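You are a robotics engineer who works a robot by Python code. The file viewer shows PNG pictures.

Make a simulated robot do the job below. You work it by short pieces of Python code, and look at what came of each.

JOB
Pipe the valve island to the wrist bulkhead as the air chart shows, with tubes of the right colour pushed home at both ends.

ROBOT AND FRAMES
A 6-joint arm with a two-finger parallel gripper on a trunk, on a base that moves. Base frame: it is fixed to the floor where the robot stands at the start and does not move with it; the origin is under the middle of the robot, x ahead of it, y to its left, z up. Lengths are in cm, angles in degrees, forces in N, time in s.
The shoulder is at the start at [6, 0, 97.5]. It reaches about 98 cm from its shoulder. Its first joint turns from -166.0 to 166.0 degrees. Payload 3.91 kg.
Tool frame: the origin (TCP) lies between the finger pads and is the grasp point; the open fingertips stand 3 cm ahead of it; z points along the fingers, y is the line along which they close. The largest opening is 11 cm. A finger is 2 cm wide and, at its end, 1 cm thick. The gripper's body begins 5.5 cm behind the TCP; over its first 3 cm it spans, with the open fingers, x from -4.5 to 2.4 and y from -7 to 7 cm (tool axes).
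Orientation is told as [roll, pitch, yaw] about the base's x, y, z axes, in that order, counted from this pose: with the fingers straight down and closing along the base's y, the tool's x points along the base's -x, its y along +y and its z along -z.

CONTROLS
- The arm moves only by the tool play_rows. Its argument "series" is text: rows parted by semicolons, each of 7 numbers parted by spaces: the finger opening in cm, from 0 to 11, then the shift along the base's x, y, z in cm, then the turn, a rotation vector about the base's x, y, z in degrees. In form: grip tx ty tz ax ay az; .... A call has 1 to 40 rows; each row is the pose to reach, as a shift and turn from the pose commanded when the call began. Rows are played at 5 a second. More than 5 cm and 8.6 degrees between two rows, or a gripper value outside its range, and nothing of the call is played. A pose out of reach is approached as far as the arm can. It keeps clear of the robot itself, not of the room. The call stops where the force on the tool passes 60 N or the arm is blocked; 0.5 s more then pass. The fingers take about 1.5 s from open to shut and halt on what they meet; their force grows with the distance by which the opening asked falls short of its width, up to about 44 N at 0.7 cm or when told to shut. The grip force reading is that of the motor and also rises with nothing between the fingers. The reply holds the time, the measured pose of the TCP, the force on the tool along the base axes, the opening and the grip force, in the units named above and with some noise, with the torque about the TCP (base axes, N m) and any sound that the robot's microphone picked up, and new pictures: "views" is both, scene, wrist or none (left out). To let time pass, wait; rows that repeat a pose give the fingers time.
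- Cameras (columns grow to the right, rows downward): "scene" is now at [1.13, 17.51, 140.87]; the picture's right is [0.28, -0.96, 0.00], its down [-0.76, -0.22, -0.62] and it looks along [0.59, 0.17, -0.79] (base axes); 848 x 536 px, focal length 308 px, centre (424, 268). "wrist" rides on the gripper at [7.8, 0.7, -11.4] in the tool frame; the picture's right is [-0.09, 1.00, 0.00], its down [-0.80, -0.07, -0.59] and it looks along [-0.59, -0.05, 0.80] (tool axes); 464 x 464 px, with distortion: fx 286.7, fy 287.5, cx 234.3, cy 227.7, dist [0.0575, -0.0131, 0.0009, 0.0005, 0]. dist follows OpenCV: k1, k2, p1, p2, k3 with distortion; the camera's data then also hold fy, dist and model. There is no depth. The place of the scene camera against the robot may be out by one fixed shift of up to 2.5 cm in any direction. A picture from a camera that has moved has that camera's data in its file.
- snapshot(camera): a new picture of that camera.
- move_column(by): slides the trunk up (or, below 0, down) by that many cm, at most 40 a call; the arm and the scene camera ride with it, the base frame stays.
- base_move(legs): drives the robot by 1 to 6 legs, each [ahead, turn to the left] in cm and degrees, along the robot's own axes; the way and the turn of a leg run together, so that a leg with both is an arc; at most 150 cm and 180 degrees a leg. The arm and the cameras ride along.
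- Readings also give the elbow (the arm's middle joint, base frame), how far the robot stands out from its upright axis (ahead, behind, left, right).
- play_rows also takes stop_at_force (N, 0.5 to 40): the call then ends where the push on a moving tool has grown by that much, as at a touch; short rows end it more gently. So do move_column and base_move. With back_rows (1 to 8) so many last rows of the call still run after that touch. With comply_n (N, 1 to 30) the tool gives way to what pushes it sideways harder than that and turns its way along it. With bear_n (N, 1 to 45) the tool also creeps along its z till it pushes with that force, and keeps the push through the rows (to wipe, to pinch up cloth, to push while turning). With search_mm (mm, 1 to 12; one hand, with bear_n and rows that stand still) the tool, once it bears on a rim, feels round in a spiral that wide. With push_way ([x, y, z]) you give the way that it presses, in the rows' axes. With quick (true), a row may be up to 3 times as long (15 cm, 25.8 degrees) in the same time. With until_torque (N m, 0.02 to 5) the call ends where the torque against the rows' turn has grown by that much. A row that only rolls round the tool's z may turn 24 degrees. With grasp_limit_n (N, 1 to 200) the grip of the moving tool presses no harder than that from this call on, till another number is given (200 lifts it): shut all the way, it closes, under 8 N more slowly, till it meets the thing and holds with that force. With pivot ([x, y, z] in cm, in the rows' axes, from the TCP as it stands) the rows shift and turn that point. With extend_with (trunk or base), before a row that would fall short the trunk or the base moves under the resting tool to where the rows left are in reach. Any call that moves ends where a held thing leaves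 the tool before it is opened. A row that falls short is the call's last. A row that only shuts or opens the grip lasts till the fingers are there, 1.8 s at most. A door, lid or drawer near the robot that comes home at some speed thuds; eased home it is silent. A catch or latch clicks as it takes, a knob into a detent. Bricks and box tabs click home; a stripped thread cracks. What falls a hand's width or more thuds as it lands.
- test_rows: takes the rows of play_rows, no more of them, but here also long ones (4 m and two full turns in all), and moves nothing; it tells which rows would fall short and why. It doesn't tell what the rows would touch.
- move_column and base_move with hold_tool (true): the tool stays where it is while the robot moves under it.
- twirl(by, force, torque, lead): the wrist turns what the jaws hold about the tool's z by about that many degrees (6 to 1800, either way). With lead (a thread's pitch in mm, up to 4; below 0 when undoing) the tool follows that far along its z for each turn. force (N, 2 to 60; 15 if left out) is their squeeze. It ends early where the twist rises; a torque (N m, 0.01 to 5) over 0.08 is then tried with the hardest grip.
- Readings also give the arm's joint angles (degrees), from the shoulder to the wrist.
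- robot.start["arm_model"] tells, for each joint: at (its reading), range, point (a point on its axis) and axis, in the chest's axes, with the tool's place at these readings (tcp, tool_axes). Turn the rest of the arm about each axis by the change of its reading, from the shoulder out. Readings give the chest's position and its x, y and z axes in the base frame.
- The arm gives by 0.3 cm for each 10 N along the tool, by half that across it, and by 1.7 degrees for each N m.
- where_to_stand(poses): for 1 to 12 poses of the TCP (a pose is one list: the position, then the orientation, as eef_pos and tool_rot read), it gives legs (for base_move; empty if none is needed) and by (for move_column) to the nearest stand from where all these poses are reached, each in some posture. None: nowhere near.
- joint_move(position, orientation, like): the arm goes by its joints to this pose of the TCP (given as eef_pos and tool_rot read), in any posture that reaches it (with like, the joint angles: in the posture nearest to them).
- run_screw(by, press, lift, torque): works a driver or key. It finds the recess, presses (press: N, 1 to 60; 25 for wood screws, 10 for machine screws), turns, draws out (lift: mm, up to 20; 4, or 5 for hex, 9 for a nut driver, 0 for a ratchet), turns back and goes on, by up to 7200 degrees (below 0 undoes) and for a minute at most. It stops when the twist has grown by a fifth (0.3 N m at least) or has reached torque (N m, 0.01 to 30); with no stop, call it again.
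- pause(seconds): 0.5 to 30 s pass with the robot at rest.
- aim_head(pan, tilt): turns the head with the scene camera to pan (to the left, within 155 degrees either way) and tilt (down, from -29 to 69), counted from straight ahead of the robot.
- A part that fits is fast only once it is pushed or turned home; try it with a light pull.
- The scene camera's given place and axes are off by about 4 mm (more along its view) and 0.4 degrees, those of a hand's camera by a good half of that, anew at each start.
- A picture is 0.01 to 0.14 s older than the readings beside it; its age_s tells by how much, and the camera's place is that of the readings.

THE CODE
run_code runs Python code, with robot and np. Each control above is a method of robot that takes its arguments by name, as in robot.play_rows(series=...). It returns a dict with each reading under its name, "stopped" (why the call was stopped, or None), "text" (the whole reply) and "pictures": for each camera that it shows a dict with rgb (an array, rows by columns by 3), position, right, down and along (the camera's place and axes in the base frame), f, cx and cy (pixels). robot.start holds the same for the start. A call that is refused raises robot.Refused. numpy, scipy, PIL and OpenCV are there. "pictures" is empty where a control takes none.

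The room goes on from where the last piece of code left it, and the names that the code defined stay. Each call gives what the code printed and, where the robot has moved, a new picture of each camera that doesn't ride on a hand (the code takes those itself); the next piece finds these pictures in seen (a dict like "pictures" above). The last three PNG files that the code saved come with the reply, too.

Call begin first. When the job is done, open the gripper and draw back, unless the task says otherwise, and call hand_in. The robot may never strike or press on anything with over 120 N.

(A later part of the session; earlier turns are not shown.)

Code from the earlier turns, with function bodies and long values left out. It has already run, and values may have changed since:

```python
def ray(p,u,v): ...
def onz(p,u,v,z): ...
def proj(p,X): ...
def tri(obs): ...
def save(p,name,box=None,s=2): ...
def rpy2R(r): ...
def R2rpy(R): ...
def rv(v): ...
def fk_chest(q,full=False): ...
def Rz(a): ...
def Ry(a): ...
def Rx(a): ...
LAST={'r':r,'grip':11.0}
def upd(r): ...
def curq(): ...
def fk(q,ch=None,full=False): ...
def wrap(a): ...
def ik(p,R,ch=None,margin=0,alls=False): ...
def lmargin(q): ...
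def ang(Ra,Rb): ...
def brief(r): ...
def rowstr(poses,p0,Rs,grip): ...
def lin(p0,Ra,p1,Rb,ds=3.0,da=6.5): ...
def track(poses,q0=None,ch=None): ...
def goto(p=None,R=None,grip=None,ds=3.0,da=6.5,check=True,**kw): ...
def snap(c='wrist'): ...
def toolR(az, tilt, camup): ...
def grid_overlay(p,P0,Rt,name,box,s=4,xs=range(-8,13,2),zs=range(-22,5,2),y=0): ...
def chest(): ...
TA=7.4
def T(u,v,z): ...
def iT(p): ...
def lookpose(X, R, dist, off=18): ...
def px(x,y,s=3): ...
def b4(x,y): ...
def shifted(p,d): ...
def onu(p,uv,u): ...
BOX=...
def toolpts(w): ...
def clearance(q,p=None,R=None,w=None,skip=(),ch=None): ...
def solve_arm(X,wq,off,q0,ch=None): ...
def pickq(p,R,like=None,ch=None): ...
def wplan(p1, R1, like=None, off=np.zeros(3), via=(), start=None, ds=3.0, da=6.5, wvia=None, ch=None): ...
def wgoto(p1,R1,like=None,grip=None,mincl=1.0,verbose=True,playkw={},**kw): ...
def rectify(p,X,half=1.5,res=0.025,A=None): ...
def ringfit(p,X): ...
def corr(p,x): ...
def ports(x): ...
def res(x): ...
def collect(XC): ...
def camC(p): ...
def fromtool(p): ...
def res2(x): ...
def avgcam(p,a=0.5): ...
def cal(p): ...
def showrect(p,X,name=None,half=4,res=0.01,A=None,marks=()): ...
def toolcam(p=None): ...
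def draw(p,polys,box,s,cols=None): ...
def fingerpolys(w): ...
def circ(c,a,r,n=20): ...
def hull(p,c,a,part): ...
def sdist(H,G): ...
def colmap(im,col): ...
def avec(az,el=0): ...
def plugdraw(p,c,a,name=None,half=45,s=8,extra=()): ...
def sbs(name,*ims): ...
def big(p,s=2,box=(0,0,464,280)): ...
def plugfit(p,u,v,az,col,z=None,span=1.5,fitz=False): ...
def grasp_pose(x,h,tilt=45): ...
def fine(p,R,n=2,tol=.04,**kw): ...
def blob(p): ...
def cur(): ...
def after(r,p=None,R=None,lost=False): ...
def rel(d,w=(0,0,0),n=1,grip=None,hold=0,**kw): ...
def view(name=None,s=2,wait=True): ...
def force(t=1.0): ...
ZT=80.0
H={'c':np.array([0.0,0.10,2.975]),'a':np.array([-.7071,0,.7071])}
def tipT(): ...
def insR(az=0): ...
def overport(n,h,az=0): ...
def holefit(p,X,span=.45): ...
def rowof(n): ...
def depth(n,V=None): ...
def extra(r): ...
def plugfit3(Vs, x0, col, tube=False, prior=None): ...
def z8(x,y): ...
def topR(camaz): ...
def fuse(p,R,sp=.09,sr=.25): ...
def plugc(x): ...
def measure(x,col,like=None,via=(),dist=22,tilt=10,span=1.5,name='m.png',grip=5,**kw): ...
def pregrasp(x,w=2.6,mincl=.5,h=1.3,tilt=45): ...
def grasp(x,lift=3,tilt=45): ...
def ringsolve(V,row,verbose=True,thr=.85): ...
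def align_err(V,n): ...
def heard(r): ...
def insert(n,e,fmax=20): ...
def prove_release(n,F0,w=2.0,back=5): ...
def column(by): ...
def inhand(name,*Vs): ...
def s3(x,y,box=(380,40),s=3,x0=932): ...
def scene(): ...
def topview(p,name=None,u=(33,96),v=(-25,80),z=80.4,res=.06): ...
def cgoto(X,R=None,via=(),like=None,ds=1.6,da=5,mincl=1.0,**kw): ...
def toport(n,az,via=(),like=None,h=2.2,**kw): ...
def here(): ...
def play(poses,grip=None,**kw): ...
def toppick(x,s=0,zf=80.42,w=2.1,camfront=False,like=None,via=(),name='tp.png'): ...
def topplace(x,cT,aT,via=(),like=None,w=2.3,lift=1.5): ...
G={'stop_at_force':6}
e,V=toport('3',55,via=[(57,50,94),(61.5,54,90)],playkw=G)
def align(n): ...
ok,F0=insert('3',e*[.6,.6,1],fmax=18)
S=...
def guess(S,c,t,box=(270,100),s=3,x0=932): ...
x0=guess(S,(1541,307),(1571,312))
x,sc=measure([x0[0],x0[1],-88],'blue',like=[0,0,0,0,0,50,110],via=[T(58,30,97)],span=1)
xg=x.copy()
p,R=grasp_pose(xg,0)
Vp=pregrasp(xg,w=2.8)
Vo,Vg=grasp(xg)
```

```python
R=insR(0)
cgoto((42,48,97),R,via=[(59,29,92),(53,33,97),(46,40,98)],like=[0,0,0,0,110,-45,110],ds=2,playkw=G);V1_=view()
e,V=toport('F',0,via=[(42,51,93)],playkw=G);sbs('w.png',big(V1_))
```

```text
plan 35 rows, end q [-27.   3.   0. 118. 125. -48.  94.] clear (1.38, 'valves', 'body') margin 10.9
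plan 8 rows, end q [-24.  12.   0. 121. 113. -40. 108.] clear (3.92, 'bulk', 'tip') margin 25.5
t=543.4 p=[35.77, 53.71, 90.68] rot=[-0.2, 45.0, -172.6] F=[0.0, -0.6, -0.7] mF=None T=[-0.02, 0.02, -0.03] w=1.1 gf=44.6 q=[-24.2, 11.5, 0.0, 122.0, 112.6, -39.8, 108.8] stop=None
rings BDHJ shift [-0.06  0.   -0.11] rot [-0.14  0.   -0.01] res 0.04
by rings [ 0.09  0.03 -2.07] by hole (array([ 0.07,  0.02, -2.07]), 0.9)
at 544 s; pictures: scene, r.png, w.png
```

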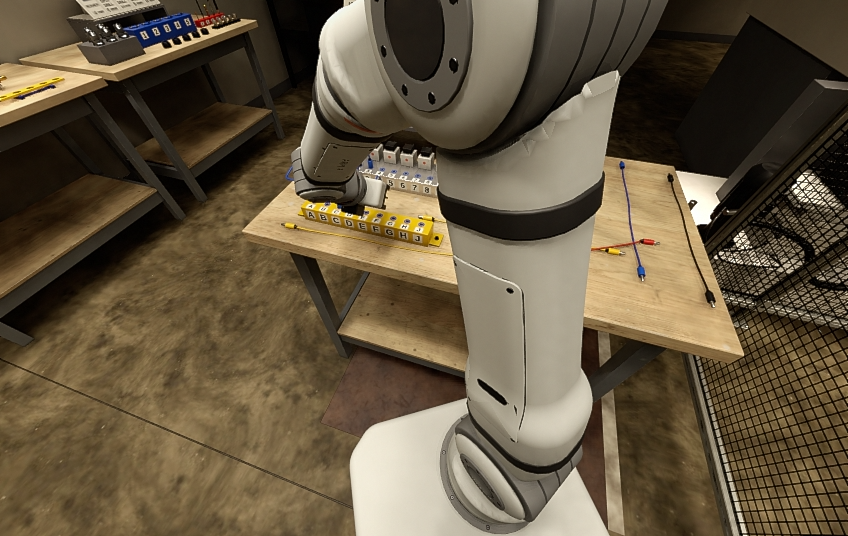

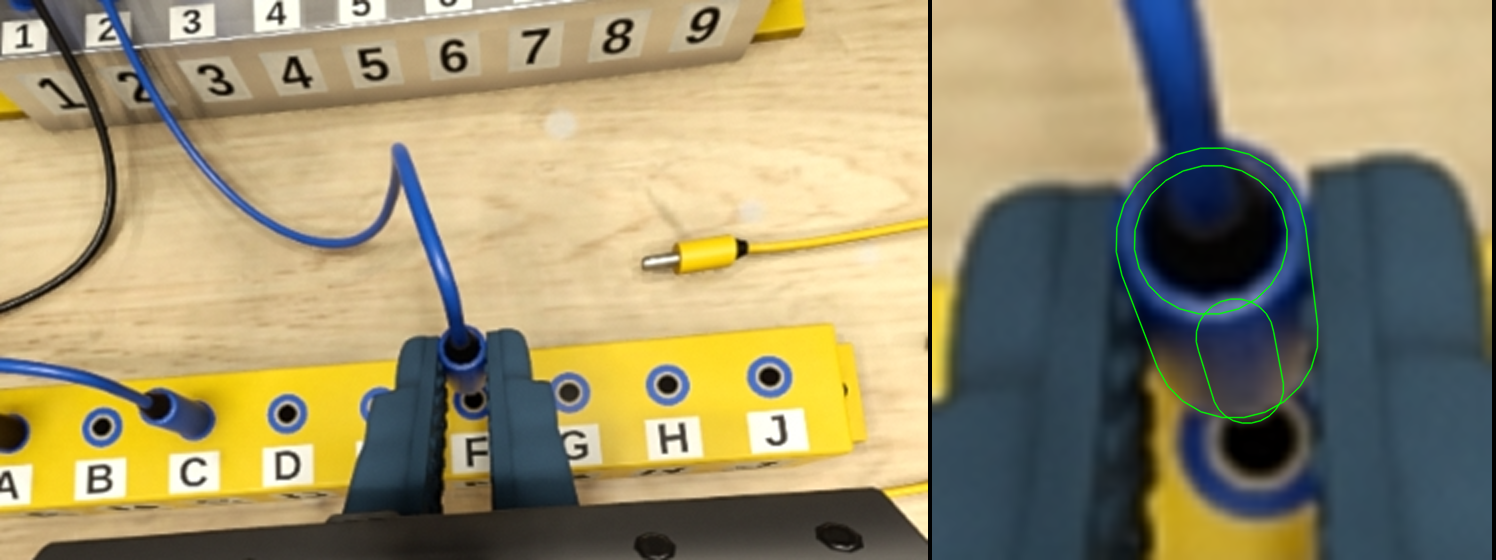

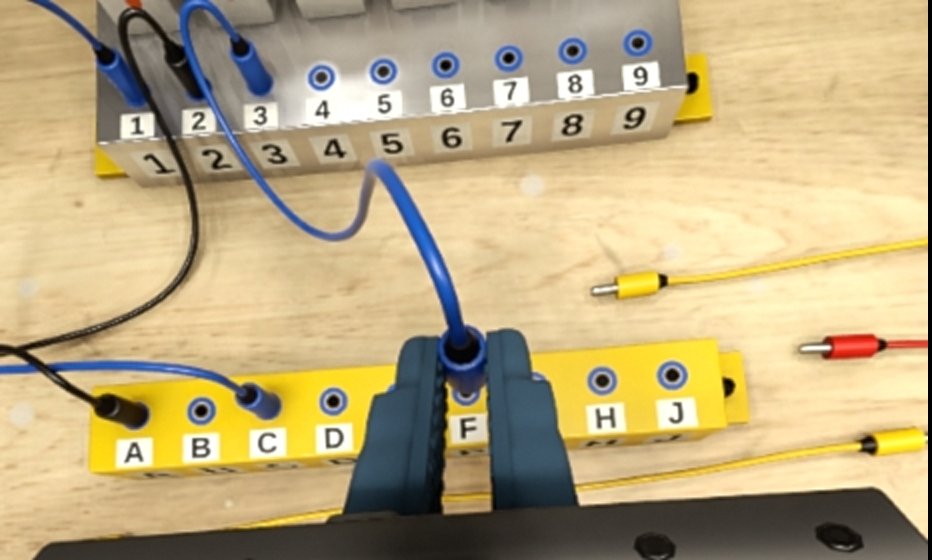

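```python
def finish_bulk(n,e):
    ok,F0=insert(n,e,fmax=18);print(ok)
    if ok and prove_release(n,F0,back=5):
        V=view();h=here()
        cgoto((35,min(max(h[1],48),54),103),via=[(h[0]-4,h[1],h[2]+5)],ds=2,playkw={'stop_at_force':4});V2_=view()
        sbs('r.png',big(V),big(V2_))
    else: V=view();sbs('r.png',big(V),plugdraw(toolcam(V),H['c'],H['a'],half=35))
finish_bulk('F',e)
```

```text
0.10:[0.1, -0.1, 0.4] | -0.05:[0.3, -0.1, -0.3] | -0.20:[-0.2, 0.0, 0.1] | -0.35:[-0.0, 0.5, 0.1] | -0.50:[1.3, -2.7, 1.8] | -0.65:[0.5, -1.7, 2.2] | -0.80:[1.3, -1.6, 3.8] | -1.02:[-1.1, -0.8, 3.4] | -1.24:[-1.7, -1.1, 5.6] d=1.02 | -1.46:[-1.7, -1.3, 8.1] d=1.09 | -1.68:[-1.5, -1.5, 12.1] d=1.20 | -1.90:[0.8, -0.5, 10.5] d=1.45 | -2.12:[0.4, -1.5, 10.3] d=1.62 heard: snap | -2.34:[-0.0, 0.9, 15.9] d=1.63 | -2.56:[0.2, 0.9, 19.7]
True
pull [-1.47 -0.01 -5.95] depth [-0.05  0.03  1.61] []
rest [-0.87 -0.53  1.02]
back [-0.6, -0.6, 0.2] None []
plan 9 rows, end q [-37.  -4.   0. 116. 130. -60.  92.] clear (5.33, 'bulk', 'tip') margin 21.9
at 573 s; pictures: scene, r.png
```

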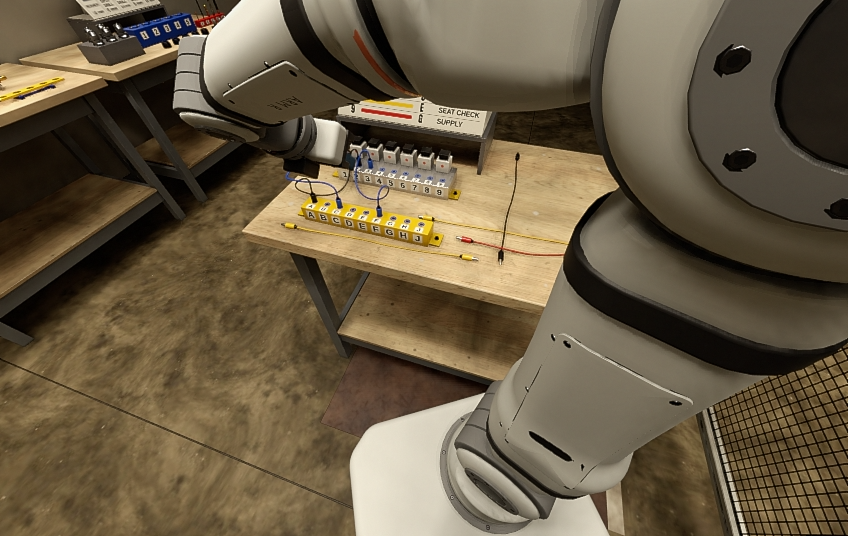

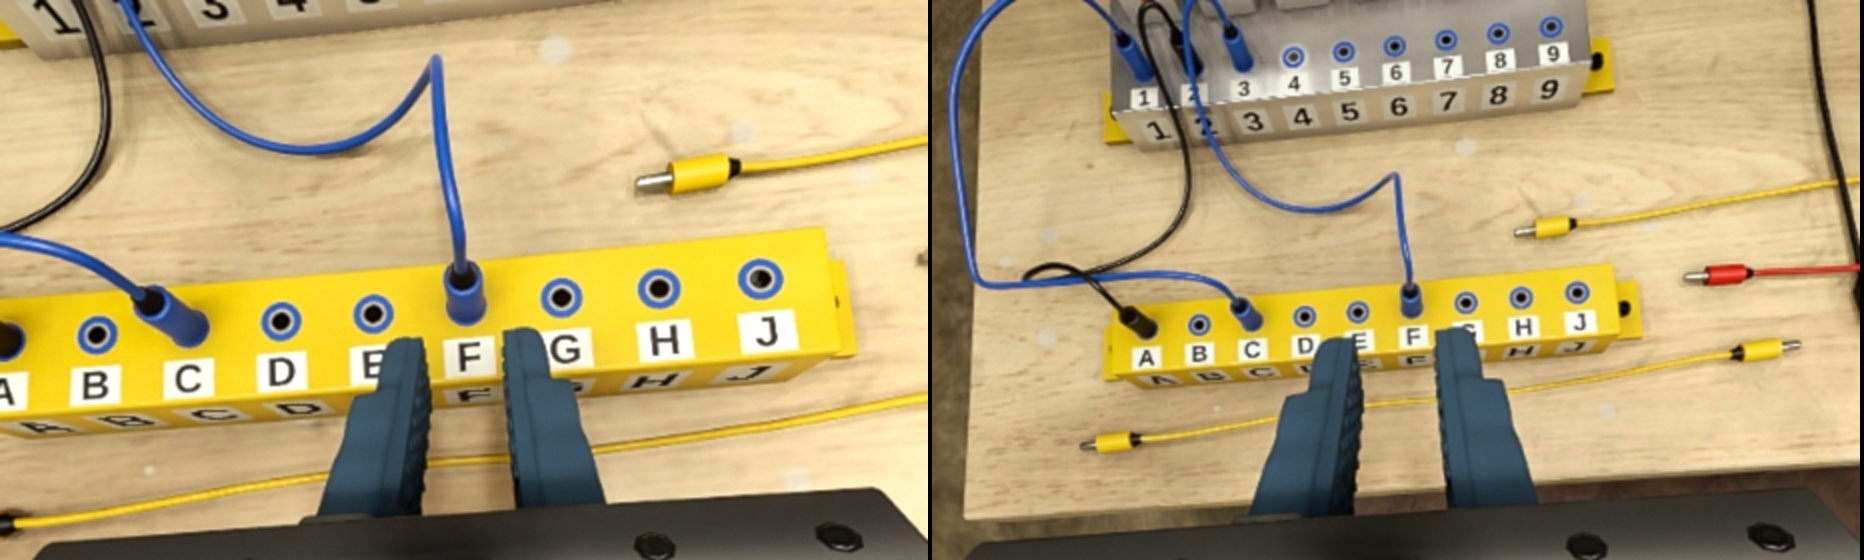

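```python
def leave_bulk(X=(56,18,108)):
    R=toolR(TA,5,False);wgoto(T(*X),R,like=[0,0,0,0,0,70,0],via=[T(42,42,109)],wvia=[[90,10,80]],grip=5)
leave_bulk((62,16,106))
x,sc=measure([86.3,21.2,5],'black',like=[0,0,0,0,0,50,0],via=[T(76,17,97)],span=1)
xg=x.copy();xg[2]+=5;p,R=grasp_pose(xg,0);print(pickq(p,R),clearance(pickq(p,R),w=2.6,skip=('tip','fing')))
```

```text
plan 37 rows, end q [31. 21.  0. 74. -0. 81.  2.] clear (15.72, 'chart2', 'body') margin 16.3
Traceback (most recent call last):
  File "code38", line 9, in measure
    wgoto(p,R,like=like,via=via,grip=grip,mincl=1.0,**kw)
    ~~~~~^^^^^^^^^^^^^^^^^^^^^^^^^^^^^^^^^^^^^^^^^^^^^^^^
  File "code13", line 61, in wgoto
    poses,Q,cl,m=wplan(np.array(p1,float),R1,like,**kw)
                 ~~~~~^^^^^^^^^^^^^^^^^^^^^^^^^^^^^^^^^
  File "code13", line 47, in wplan
    q1=pickq(p1,R1,q0 if like is None else like,ch)
  File "code13", line 40, in pickq
    if not so: raise Exception('no ik %s'%ik(p,R,ch,alls=True))
               ^^^^^^^^^^^^^^^^^^^^^^^^^^^^^^^^^^^^^^^^^^^^^^^^
Exception: no ik []
at 581 s; pictures: scene
```

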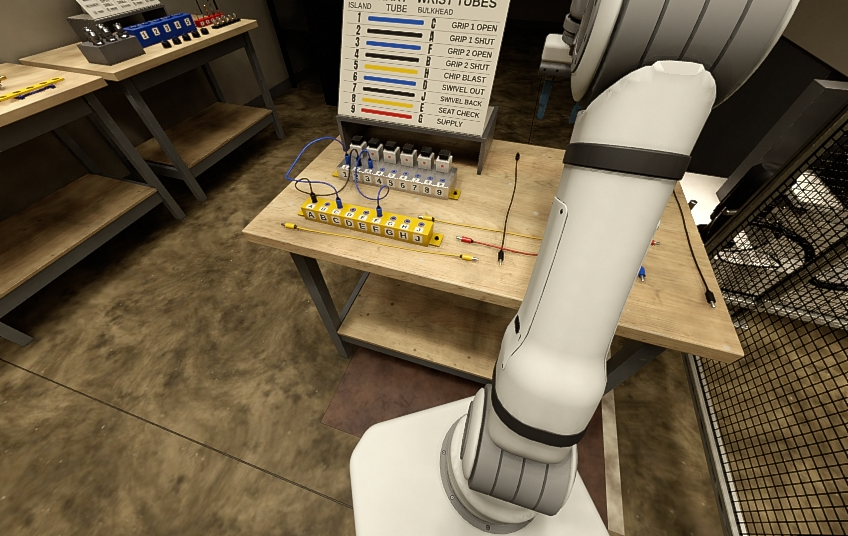

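```python
def measure(x,col,like=None,via=(),dist=22,tilt=10,span=1.5,name='m.png',grip=5,side=(0,0,0),**kw):
    R=toolR(TA+x[2],tilt,False);p=lookpose(plugc(x),R,dist,off=16)+T(*side)
    wgoto(p,R,like=like,via=via,grip=grip,mincl=1.0,**kw)
    V=view();x,sc=plugfit(V,*x,col,z=ZT+.62,span=span);print('fit',x,round(sc,2))
    sbs(name,big(V),plugdraw(V,plugc(x),avec(x[2]),half=35));return x,sc
x,sc=measure([86.3,21.2,5],'black',like=[0,0,0,0,0,50,0],via=[T(76,17,97)],span=1,tilt=20,dist=21,side=(0,-2,0))
xg=x.copy();xg[2]+=5;p,R=grasp_pose(xg,0);print(pickq(p,R),clearance(pickq(p,R),w=2.6,skip=('tip','fing')))
```

```text
plan 10 rows, end q [29. 54.  0. 45.  1. 61. -2.] clear (3.05, 'chart1', 'body') margin 36.3
fit [86.26 21.31  2.17] 0.97
[ 28.25  46.53   0.    76.34   9.21  12.29 -10.94] (1.85, 'chart1', 'body')
at 584 s; pictures: scene, m.png
```

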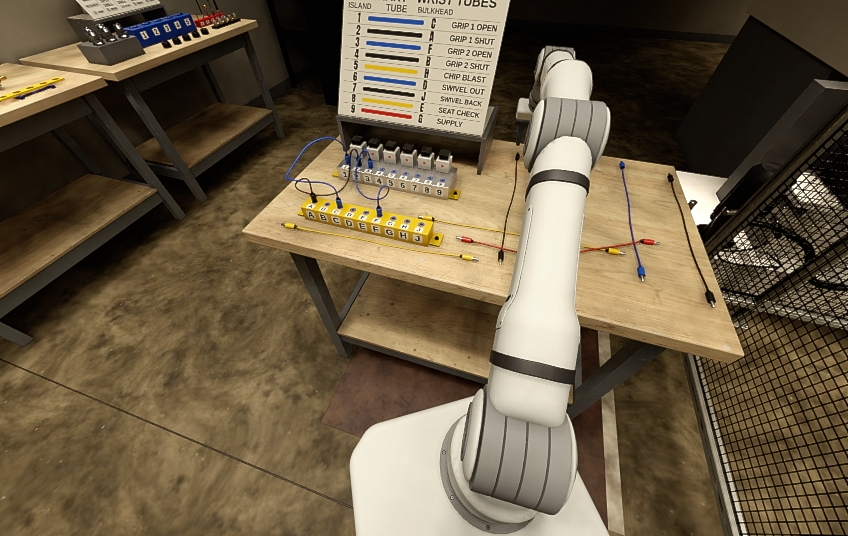

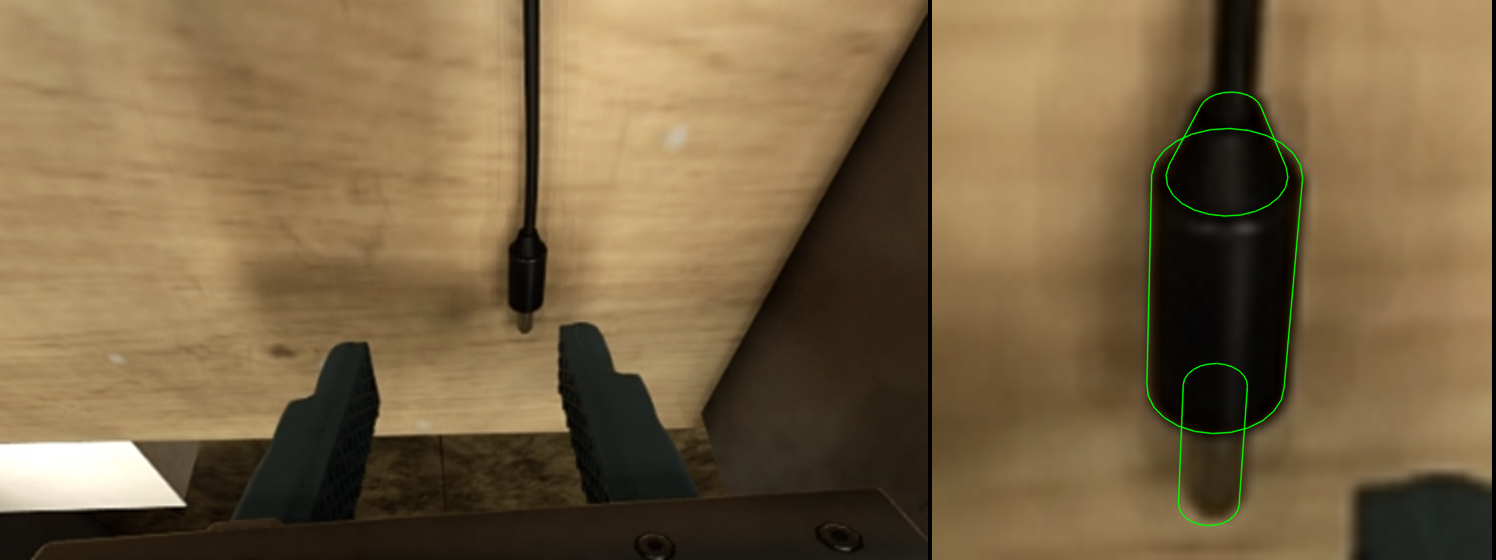

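```python
Vp=pregrasp(xg,w=2.7);Vo,Vg=grasp(xg);inhand('i.png',Vo,Vg)
assert LAST['r']['grip_width']>1.0
R=insR(55)
cgoto((56,17.5,120.5),R,via=[(82,17,90),(77,16,98),(69,16,108),(58,16,116),(53,16,120.5)],like=[0,0,0,0,50,60,110],ds=1.6,mincl=1.5)
upd(robot.pause(seconds=3));V=view();S=scene()
sbs('r.png',big(V),big(S,3,(380,40,640,300)))
```

```text
plan 6 rows, end q [ 28.  46.   0.  76.   8.  14. -10.] clear (1.3, 'table', 'tip') margin 50.0
touch at -0.19 F 2.9
width 1.14 gf 44.1 F [-0.5, 0.85, 2.81]
in hand [0.07 0.1  2.9 ] [-0.71  0.    0.71] s 0.59
width 1.14 ['stops so far: 1, the hardest at 64 N']
plan 40 rows, end q [ 47.   3.   0.  81.  42.  80. 110.] clear (2.16, 'chart1', 'body') margin 35.1
at 607 s; pictures: scene, i.png, r.png
```

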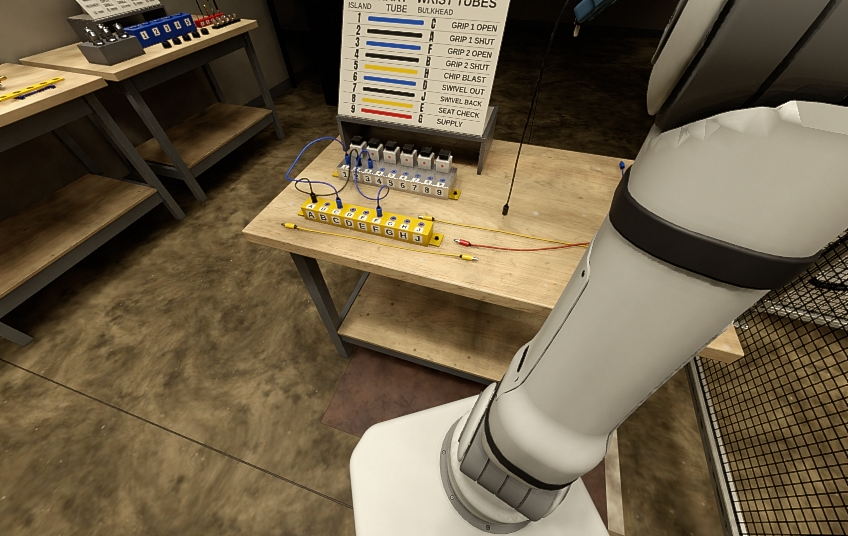

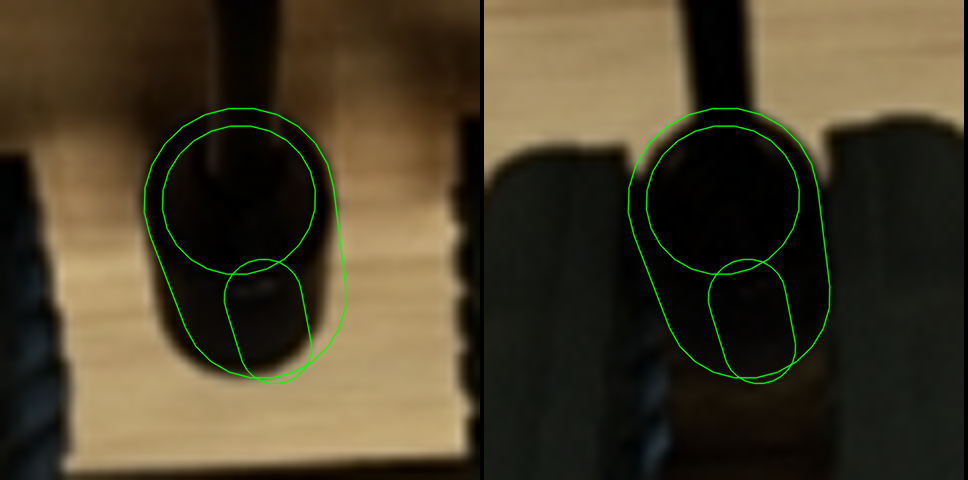

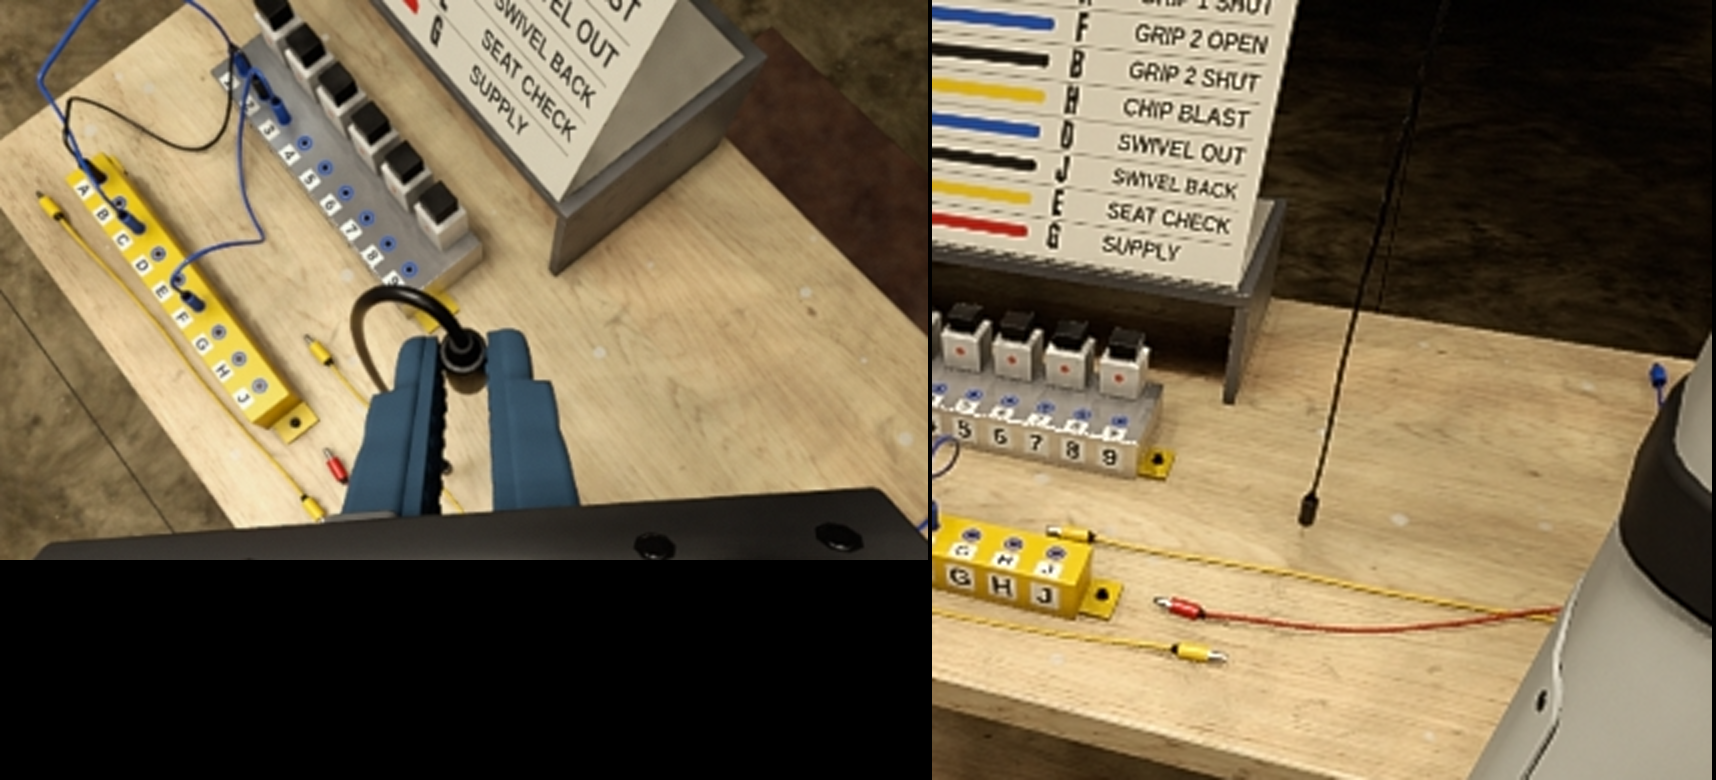

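```python
print(iT(tri([(S,*s3(1308,508,(380,40))),(V,444/2,466/2)])[0]))
cgoto((59,17.5,120.5),ds=1);upd(robot.pause(seconds=2))
cgoto((56,29,113),via=[(59,18,117),(58,21.5,115)],ds=1)
cgoto((56,43,101),via=[(54,37,107.5)],ds=1.3);S3=scene()
e,V=toport('4',55,via=[(59,47,95),(62,51,90.5)],playkw=G)
save(S3,'s.png',box=(270,100,560,290),s=4)
```

```text
[53.46 21.19 85.75]
plan 4 rows, end q [ 46.   8.   0.  75.  42.  80. 111.] clear (21.25, 'table', 'arm') margin 35.0
plan 16 rows, end q [ 31.   0.   0.  95.  40.  61. 114.] clear (21.25, 'table', 'arm') margin 36.1
plan 16 rows, end q [ 12.   7.   0. 107.  44.  35. 116.] clear (14.49, 'valves', 'tip') margin 40.3
plan 16 rows, end q [  2.  28.   0.  96.  53.  22. 111.] clear (2.09, 'valves', 'tip') margin 40.6
t=626.8 p=[53.89, 61.14, 90.86] rot=[-0.3, 45.1, -117.9] F=[0.1, -0.3, 0.0] mF=None T=[-0.04, 0.0, -0.01] w=1.14 gf=43.9 q=[2.4, 28.2, 0.0, 95.9, 52.9, 21.9, 111.4] stop=None
no rings
by rings [ 0.01  0.04 -2.27] by hole (array([ 0.13,  0.02, -2.27]), 0.93)
no rings
by rings [-0.07  0.04 -2.28] by hole (array([ 0.03,  0.  , -2.28]), 0.93)
at 629 s; pictures: scene, r.png, s.png
```

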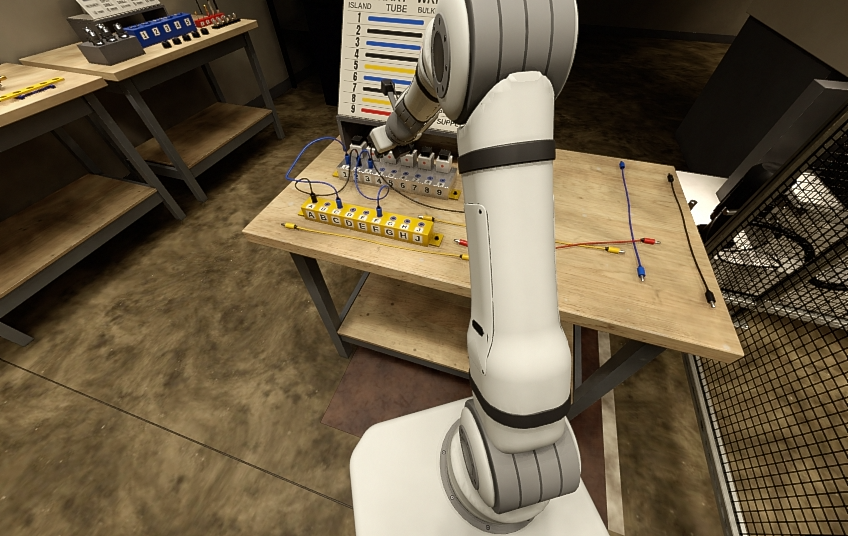

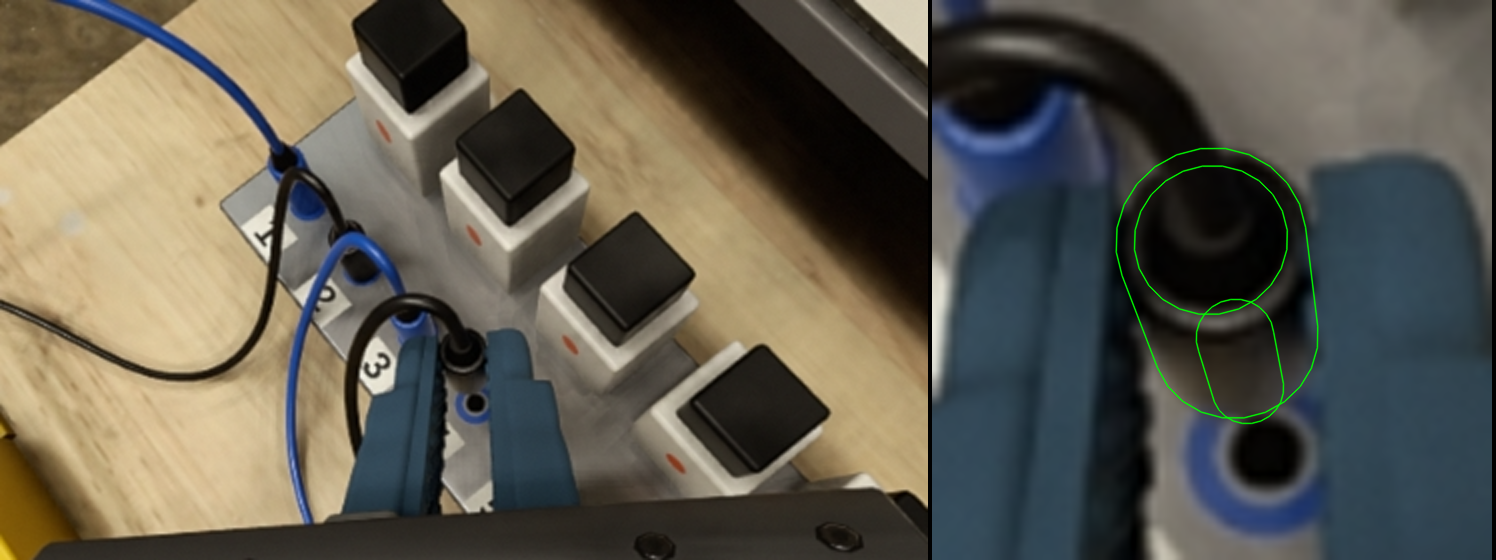

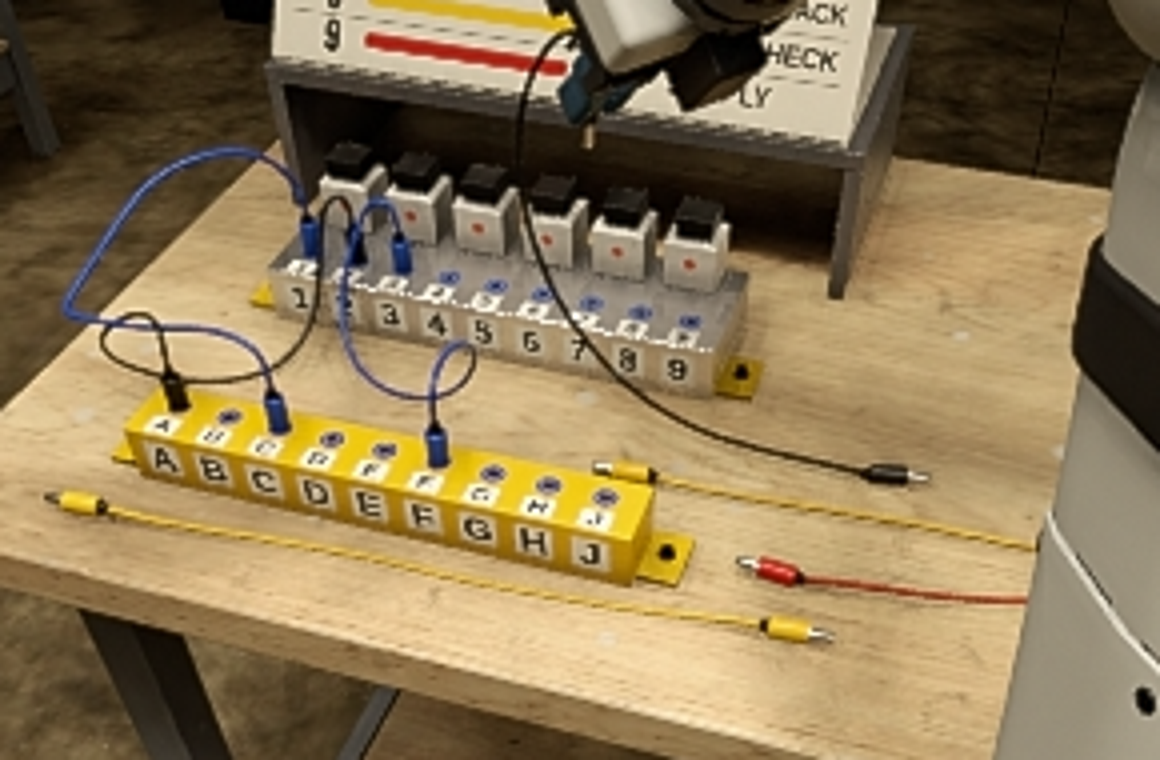

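```python
def finish_isl(n,e):
    ok,F0=insert(n,e,fmax=18);print(ok)
    if ok and prove_release(n,F0,back=5):
        V=view();h=here()
        cgoto((57,h[1]-18,97),via=[(h[0],h[1]-4,h[2]+3),(h[0]-.5,h[1]-10,h[2]+6)],ds=2,playkw={'stop_at_force':4});S=scene()
        sbs('r.png',big(V),big(S,3,(270,100,600,290)));return S
    else: V=view();sbs('r.png',big(V),plugdraw(toolcam(V),H['c'],H['a'],half=35))
S=finish_isl('4',e)
```

```text
0.10:[-0.3, 0.8, -0.3] | -0.05:[-0.0, 0.1, -0.2] | -0.20:[0.8, -0.3, 1.1] | -0.35:[1.1, -0.1, 2.9] | -0.50:[1.1, -1.4, 4.1] | -0.65:[0.8, -1.5, 4.6] | -0.80:[0.6, -0.1, 3.2] | -1.02:[-0.0, 0.2, 6.0] | -1.24:[0.0, -0.1, 9.1] | -1.46:[-0.2, -0.0, 10.2] | -1.68:[-2.3, -0.8, 13.3] | -1.90:[0.5, 0.7, 10.0] heard: snap | -2.12:[0.2, 0.1, 14.0] | -2.34:[-0.2, 0.2, 17.9] | -2.56:[-2.4, -0.5, 22.2]
True
pull [-0.81 -0.4  -4.47] depth None []
rest [-2.13  1.42 -1.11]
back [-0.2, 0.1, -0.7] None []
plan 11 rows, end q [ 24.   7.   0. 113.  55.  39.  96.] clear (3.46, 'valves', 'tip') margin 33.8
at 660 s; pictures: scene, r.png
```

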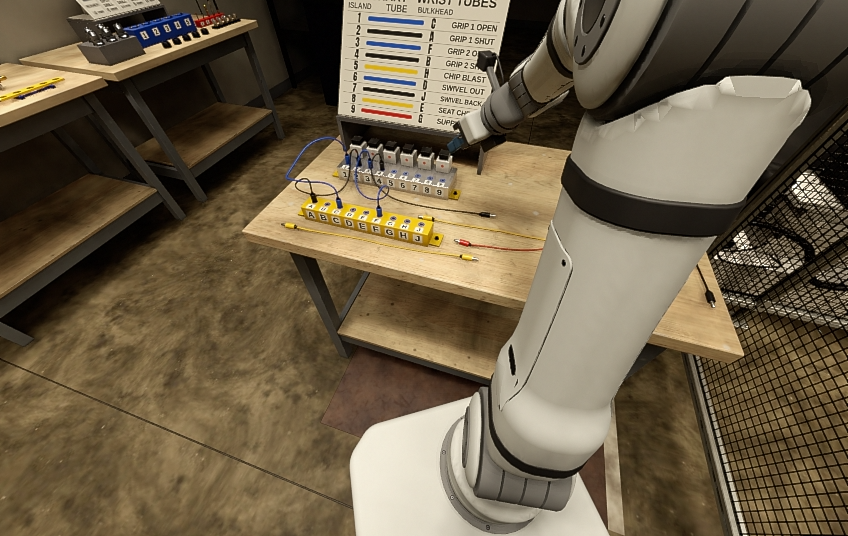

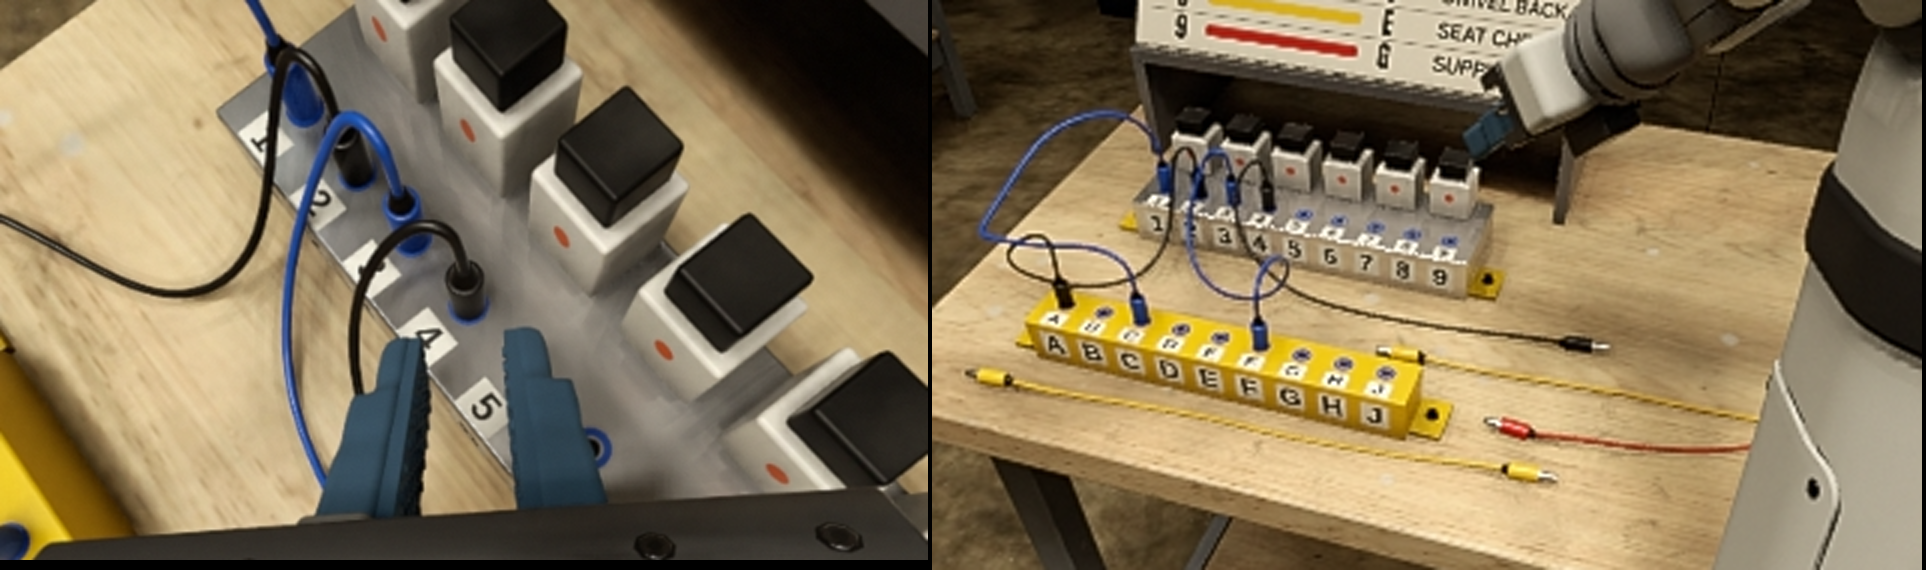

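```python
def pick(x0,col,like,via=(),daz=0,w=2.7,**kw):
    x,sc=measure(x0,col,like=like,via=via,span=1,**kw);assert sc>.83,'poor fit'
    xg=x.copy();xg[2]+=daz
    p,R=grasp_pose(xg,0);cl=clearance(pickq(p,R),w=w,skip=('tip','fing'));print(cl);assert cl[0]>.7
    Vp=pregrasp(xg,w=w);Vo,Vg=grasp(xg)
    sbs('p.png',big(Vp),big(Vg));inhand('i.png',Vo,Vg);assert LAST['r']['grip_width']>1.0
x0=guess(S,(1578,344),(1608,348));print(x0)
pick([x0[0],x0[1],-85],'black',[0,0,0,0,0,50,110],via=[T(57,26,97)])
```

```text
[ 56.44  25.4  -84.25]
plan 11 rows, end q [ 15.  23.   0.  97. -11.  63. 108.] clear (6.61, 'table', 'tip') margin 36.2
fit [ 56.54  25.59 -86.19] 0.96
(2.08, 'isl', 'cam')
plan 6 rows, end q [  3.  36.   0.  94. -41.  77. 135.] clear (1.3, 'table', 'tip') margin 36.9
touch at -0.02 F 3.4
width 1.18 gf 43.5 F [0.62, 0.3, 0.79]
in hand [0.05 0.1  2.92] [-0.71  0.    0.71] s 0.61
width 1.18 ['stops so far: 1, the hardest at 64 N']
at 672 s; pictures: scene, m.png, p.png, i.png
```

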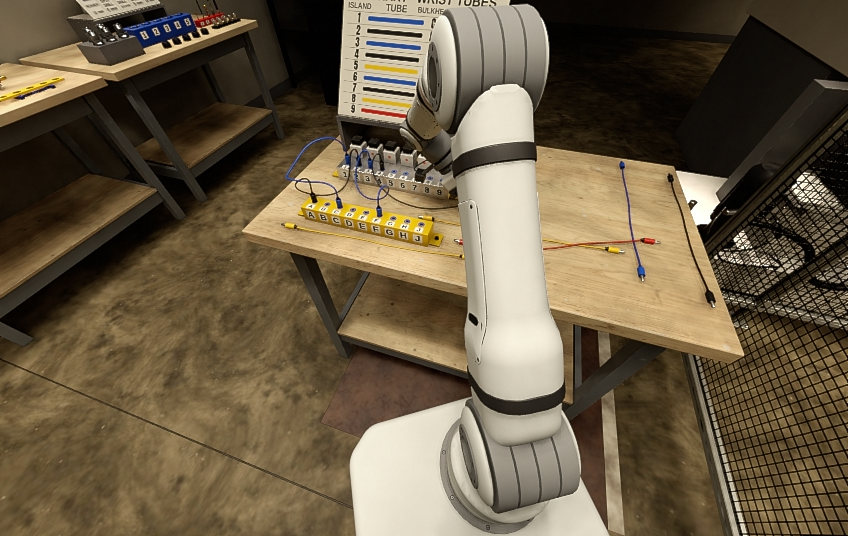

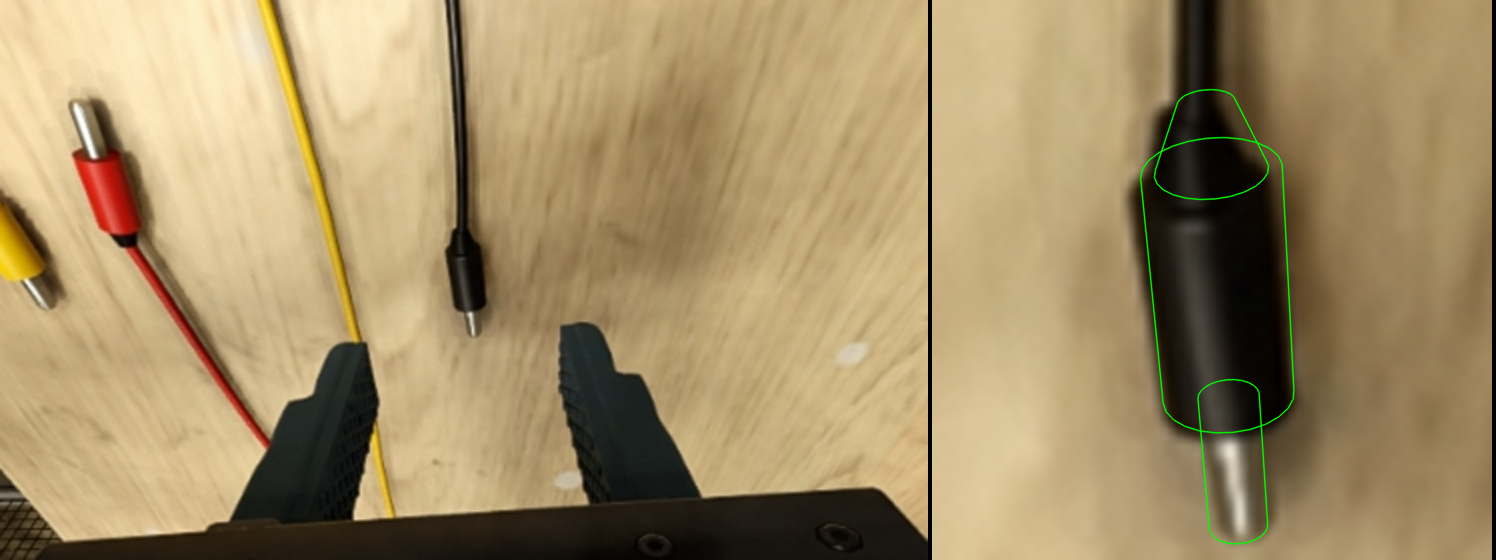

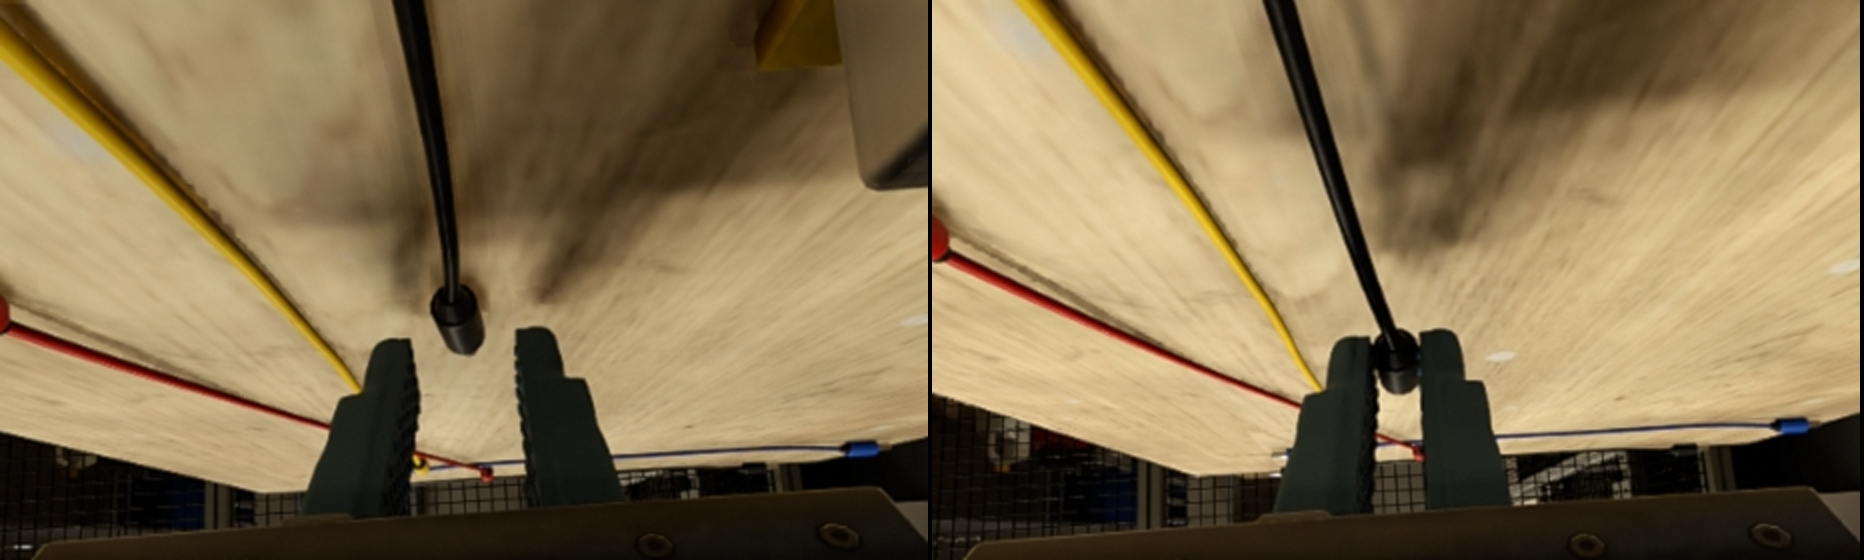

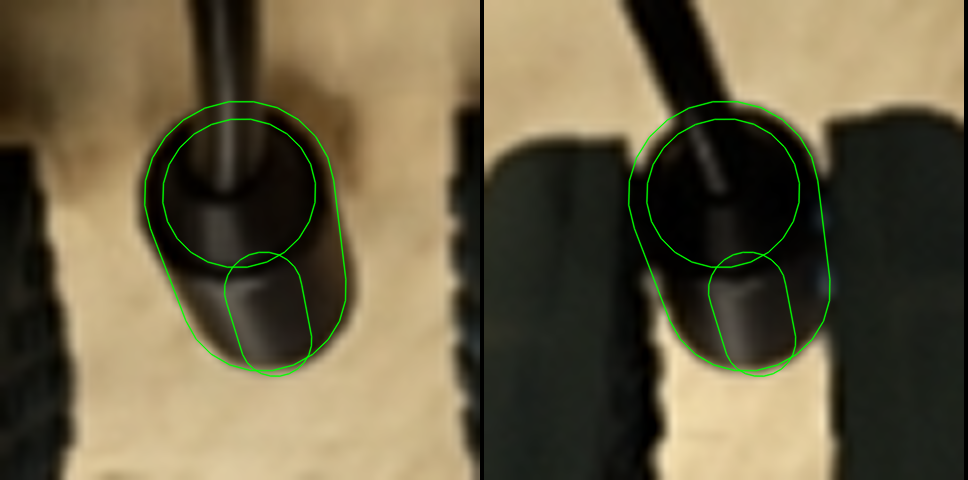

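```python
R=insR(0)
cgoto((44,46,105),R,via=[(56,26,92),(51,32,100)],like=[0,0,0,0,110,-45,110],ds=2,playkw=G);V1_=view()
cgoto((42,62,101),via=[(43,55,105)],ds=2,playkw=G);V2_=view()
e,V=toport('B',0,via=[(42.5,62.3,93)],playkw=G);sbs('w.png',big(V1_),big(V2_))
```

```text
plan 35 rows, end q [-23.  -2.   0. 110. 133. -53.  79.] clear (3.54, 'table', 'tip') margin 12.4
plan 9 rows, end q [-35.  18.   0.  92. 131. -60.  89.] clear (16.2, 'bulk', 'tip') margin 31.1
plan 10 rows, end q [-32.  26.   0. 100. 122. -49. 103.] clear (3.95, 'bulk', 'tip') margin 33.7
t=700.7 p=[34.07, 67.49, 90.65] rot=[0.0, 45.0, -172.9] F=[0.7, -0.5, -0.4] mF=None T=[-0.01, 0.05, 0.0] w=1.18 gf=44.4 q=[-32.3, 26.3, 0.0, 99.5, 122.0, -49.1, 103.2] stop=None
rings DE shift [-0.02  0.09 -0.16] rot [ 0.03  0.   -0.09] res 0.04
by rings [ 0.05 -0.14 -2.  ] by hole (array([ 0.03, -0.13, -2.  ]), 0.89)
rings DE shift [-0.02  0.1  -0.17] rot [ 0.02  0.   -0.07] res 0.03
by rings [ 0.   -0.05 -1.97] by hole (array([-0.  , -0.05, -1.97]), 0.93)
at 702 s; pictures: scene, r.png, w.png
```

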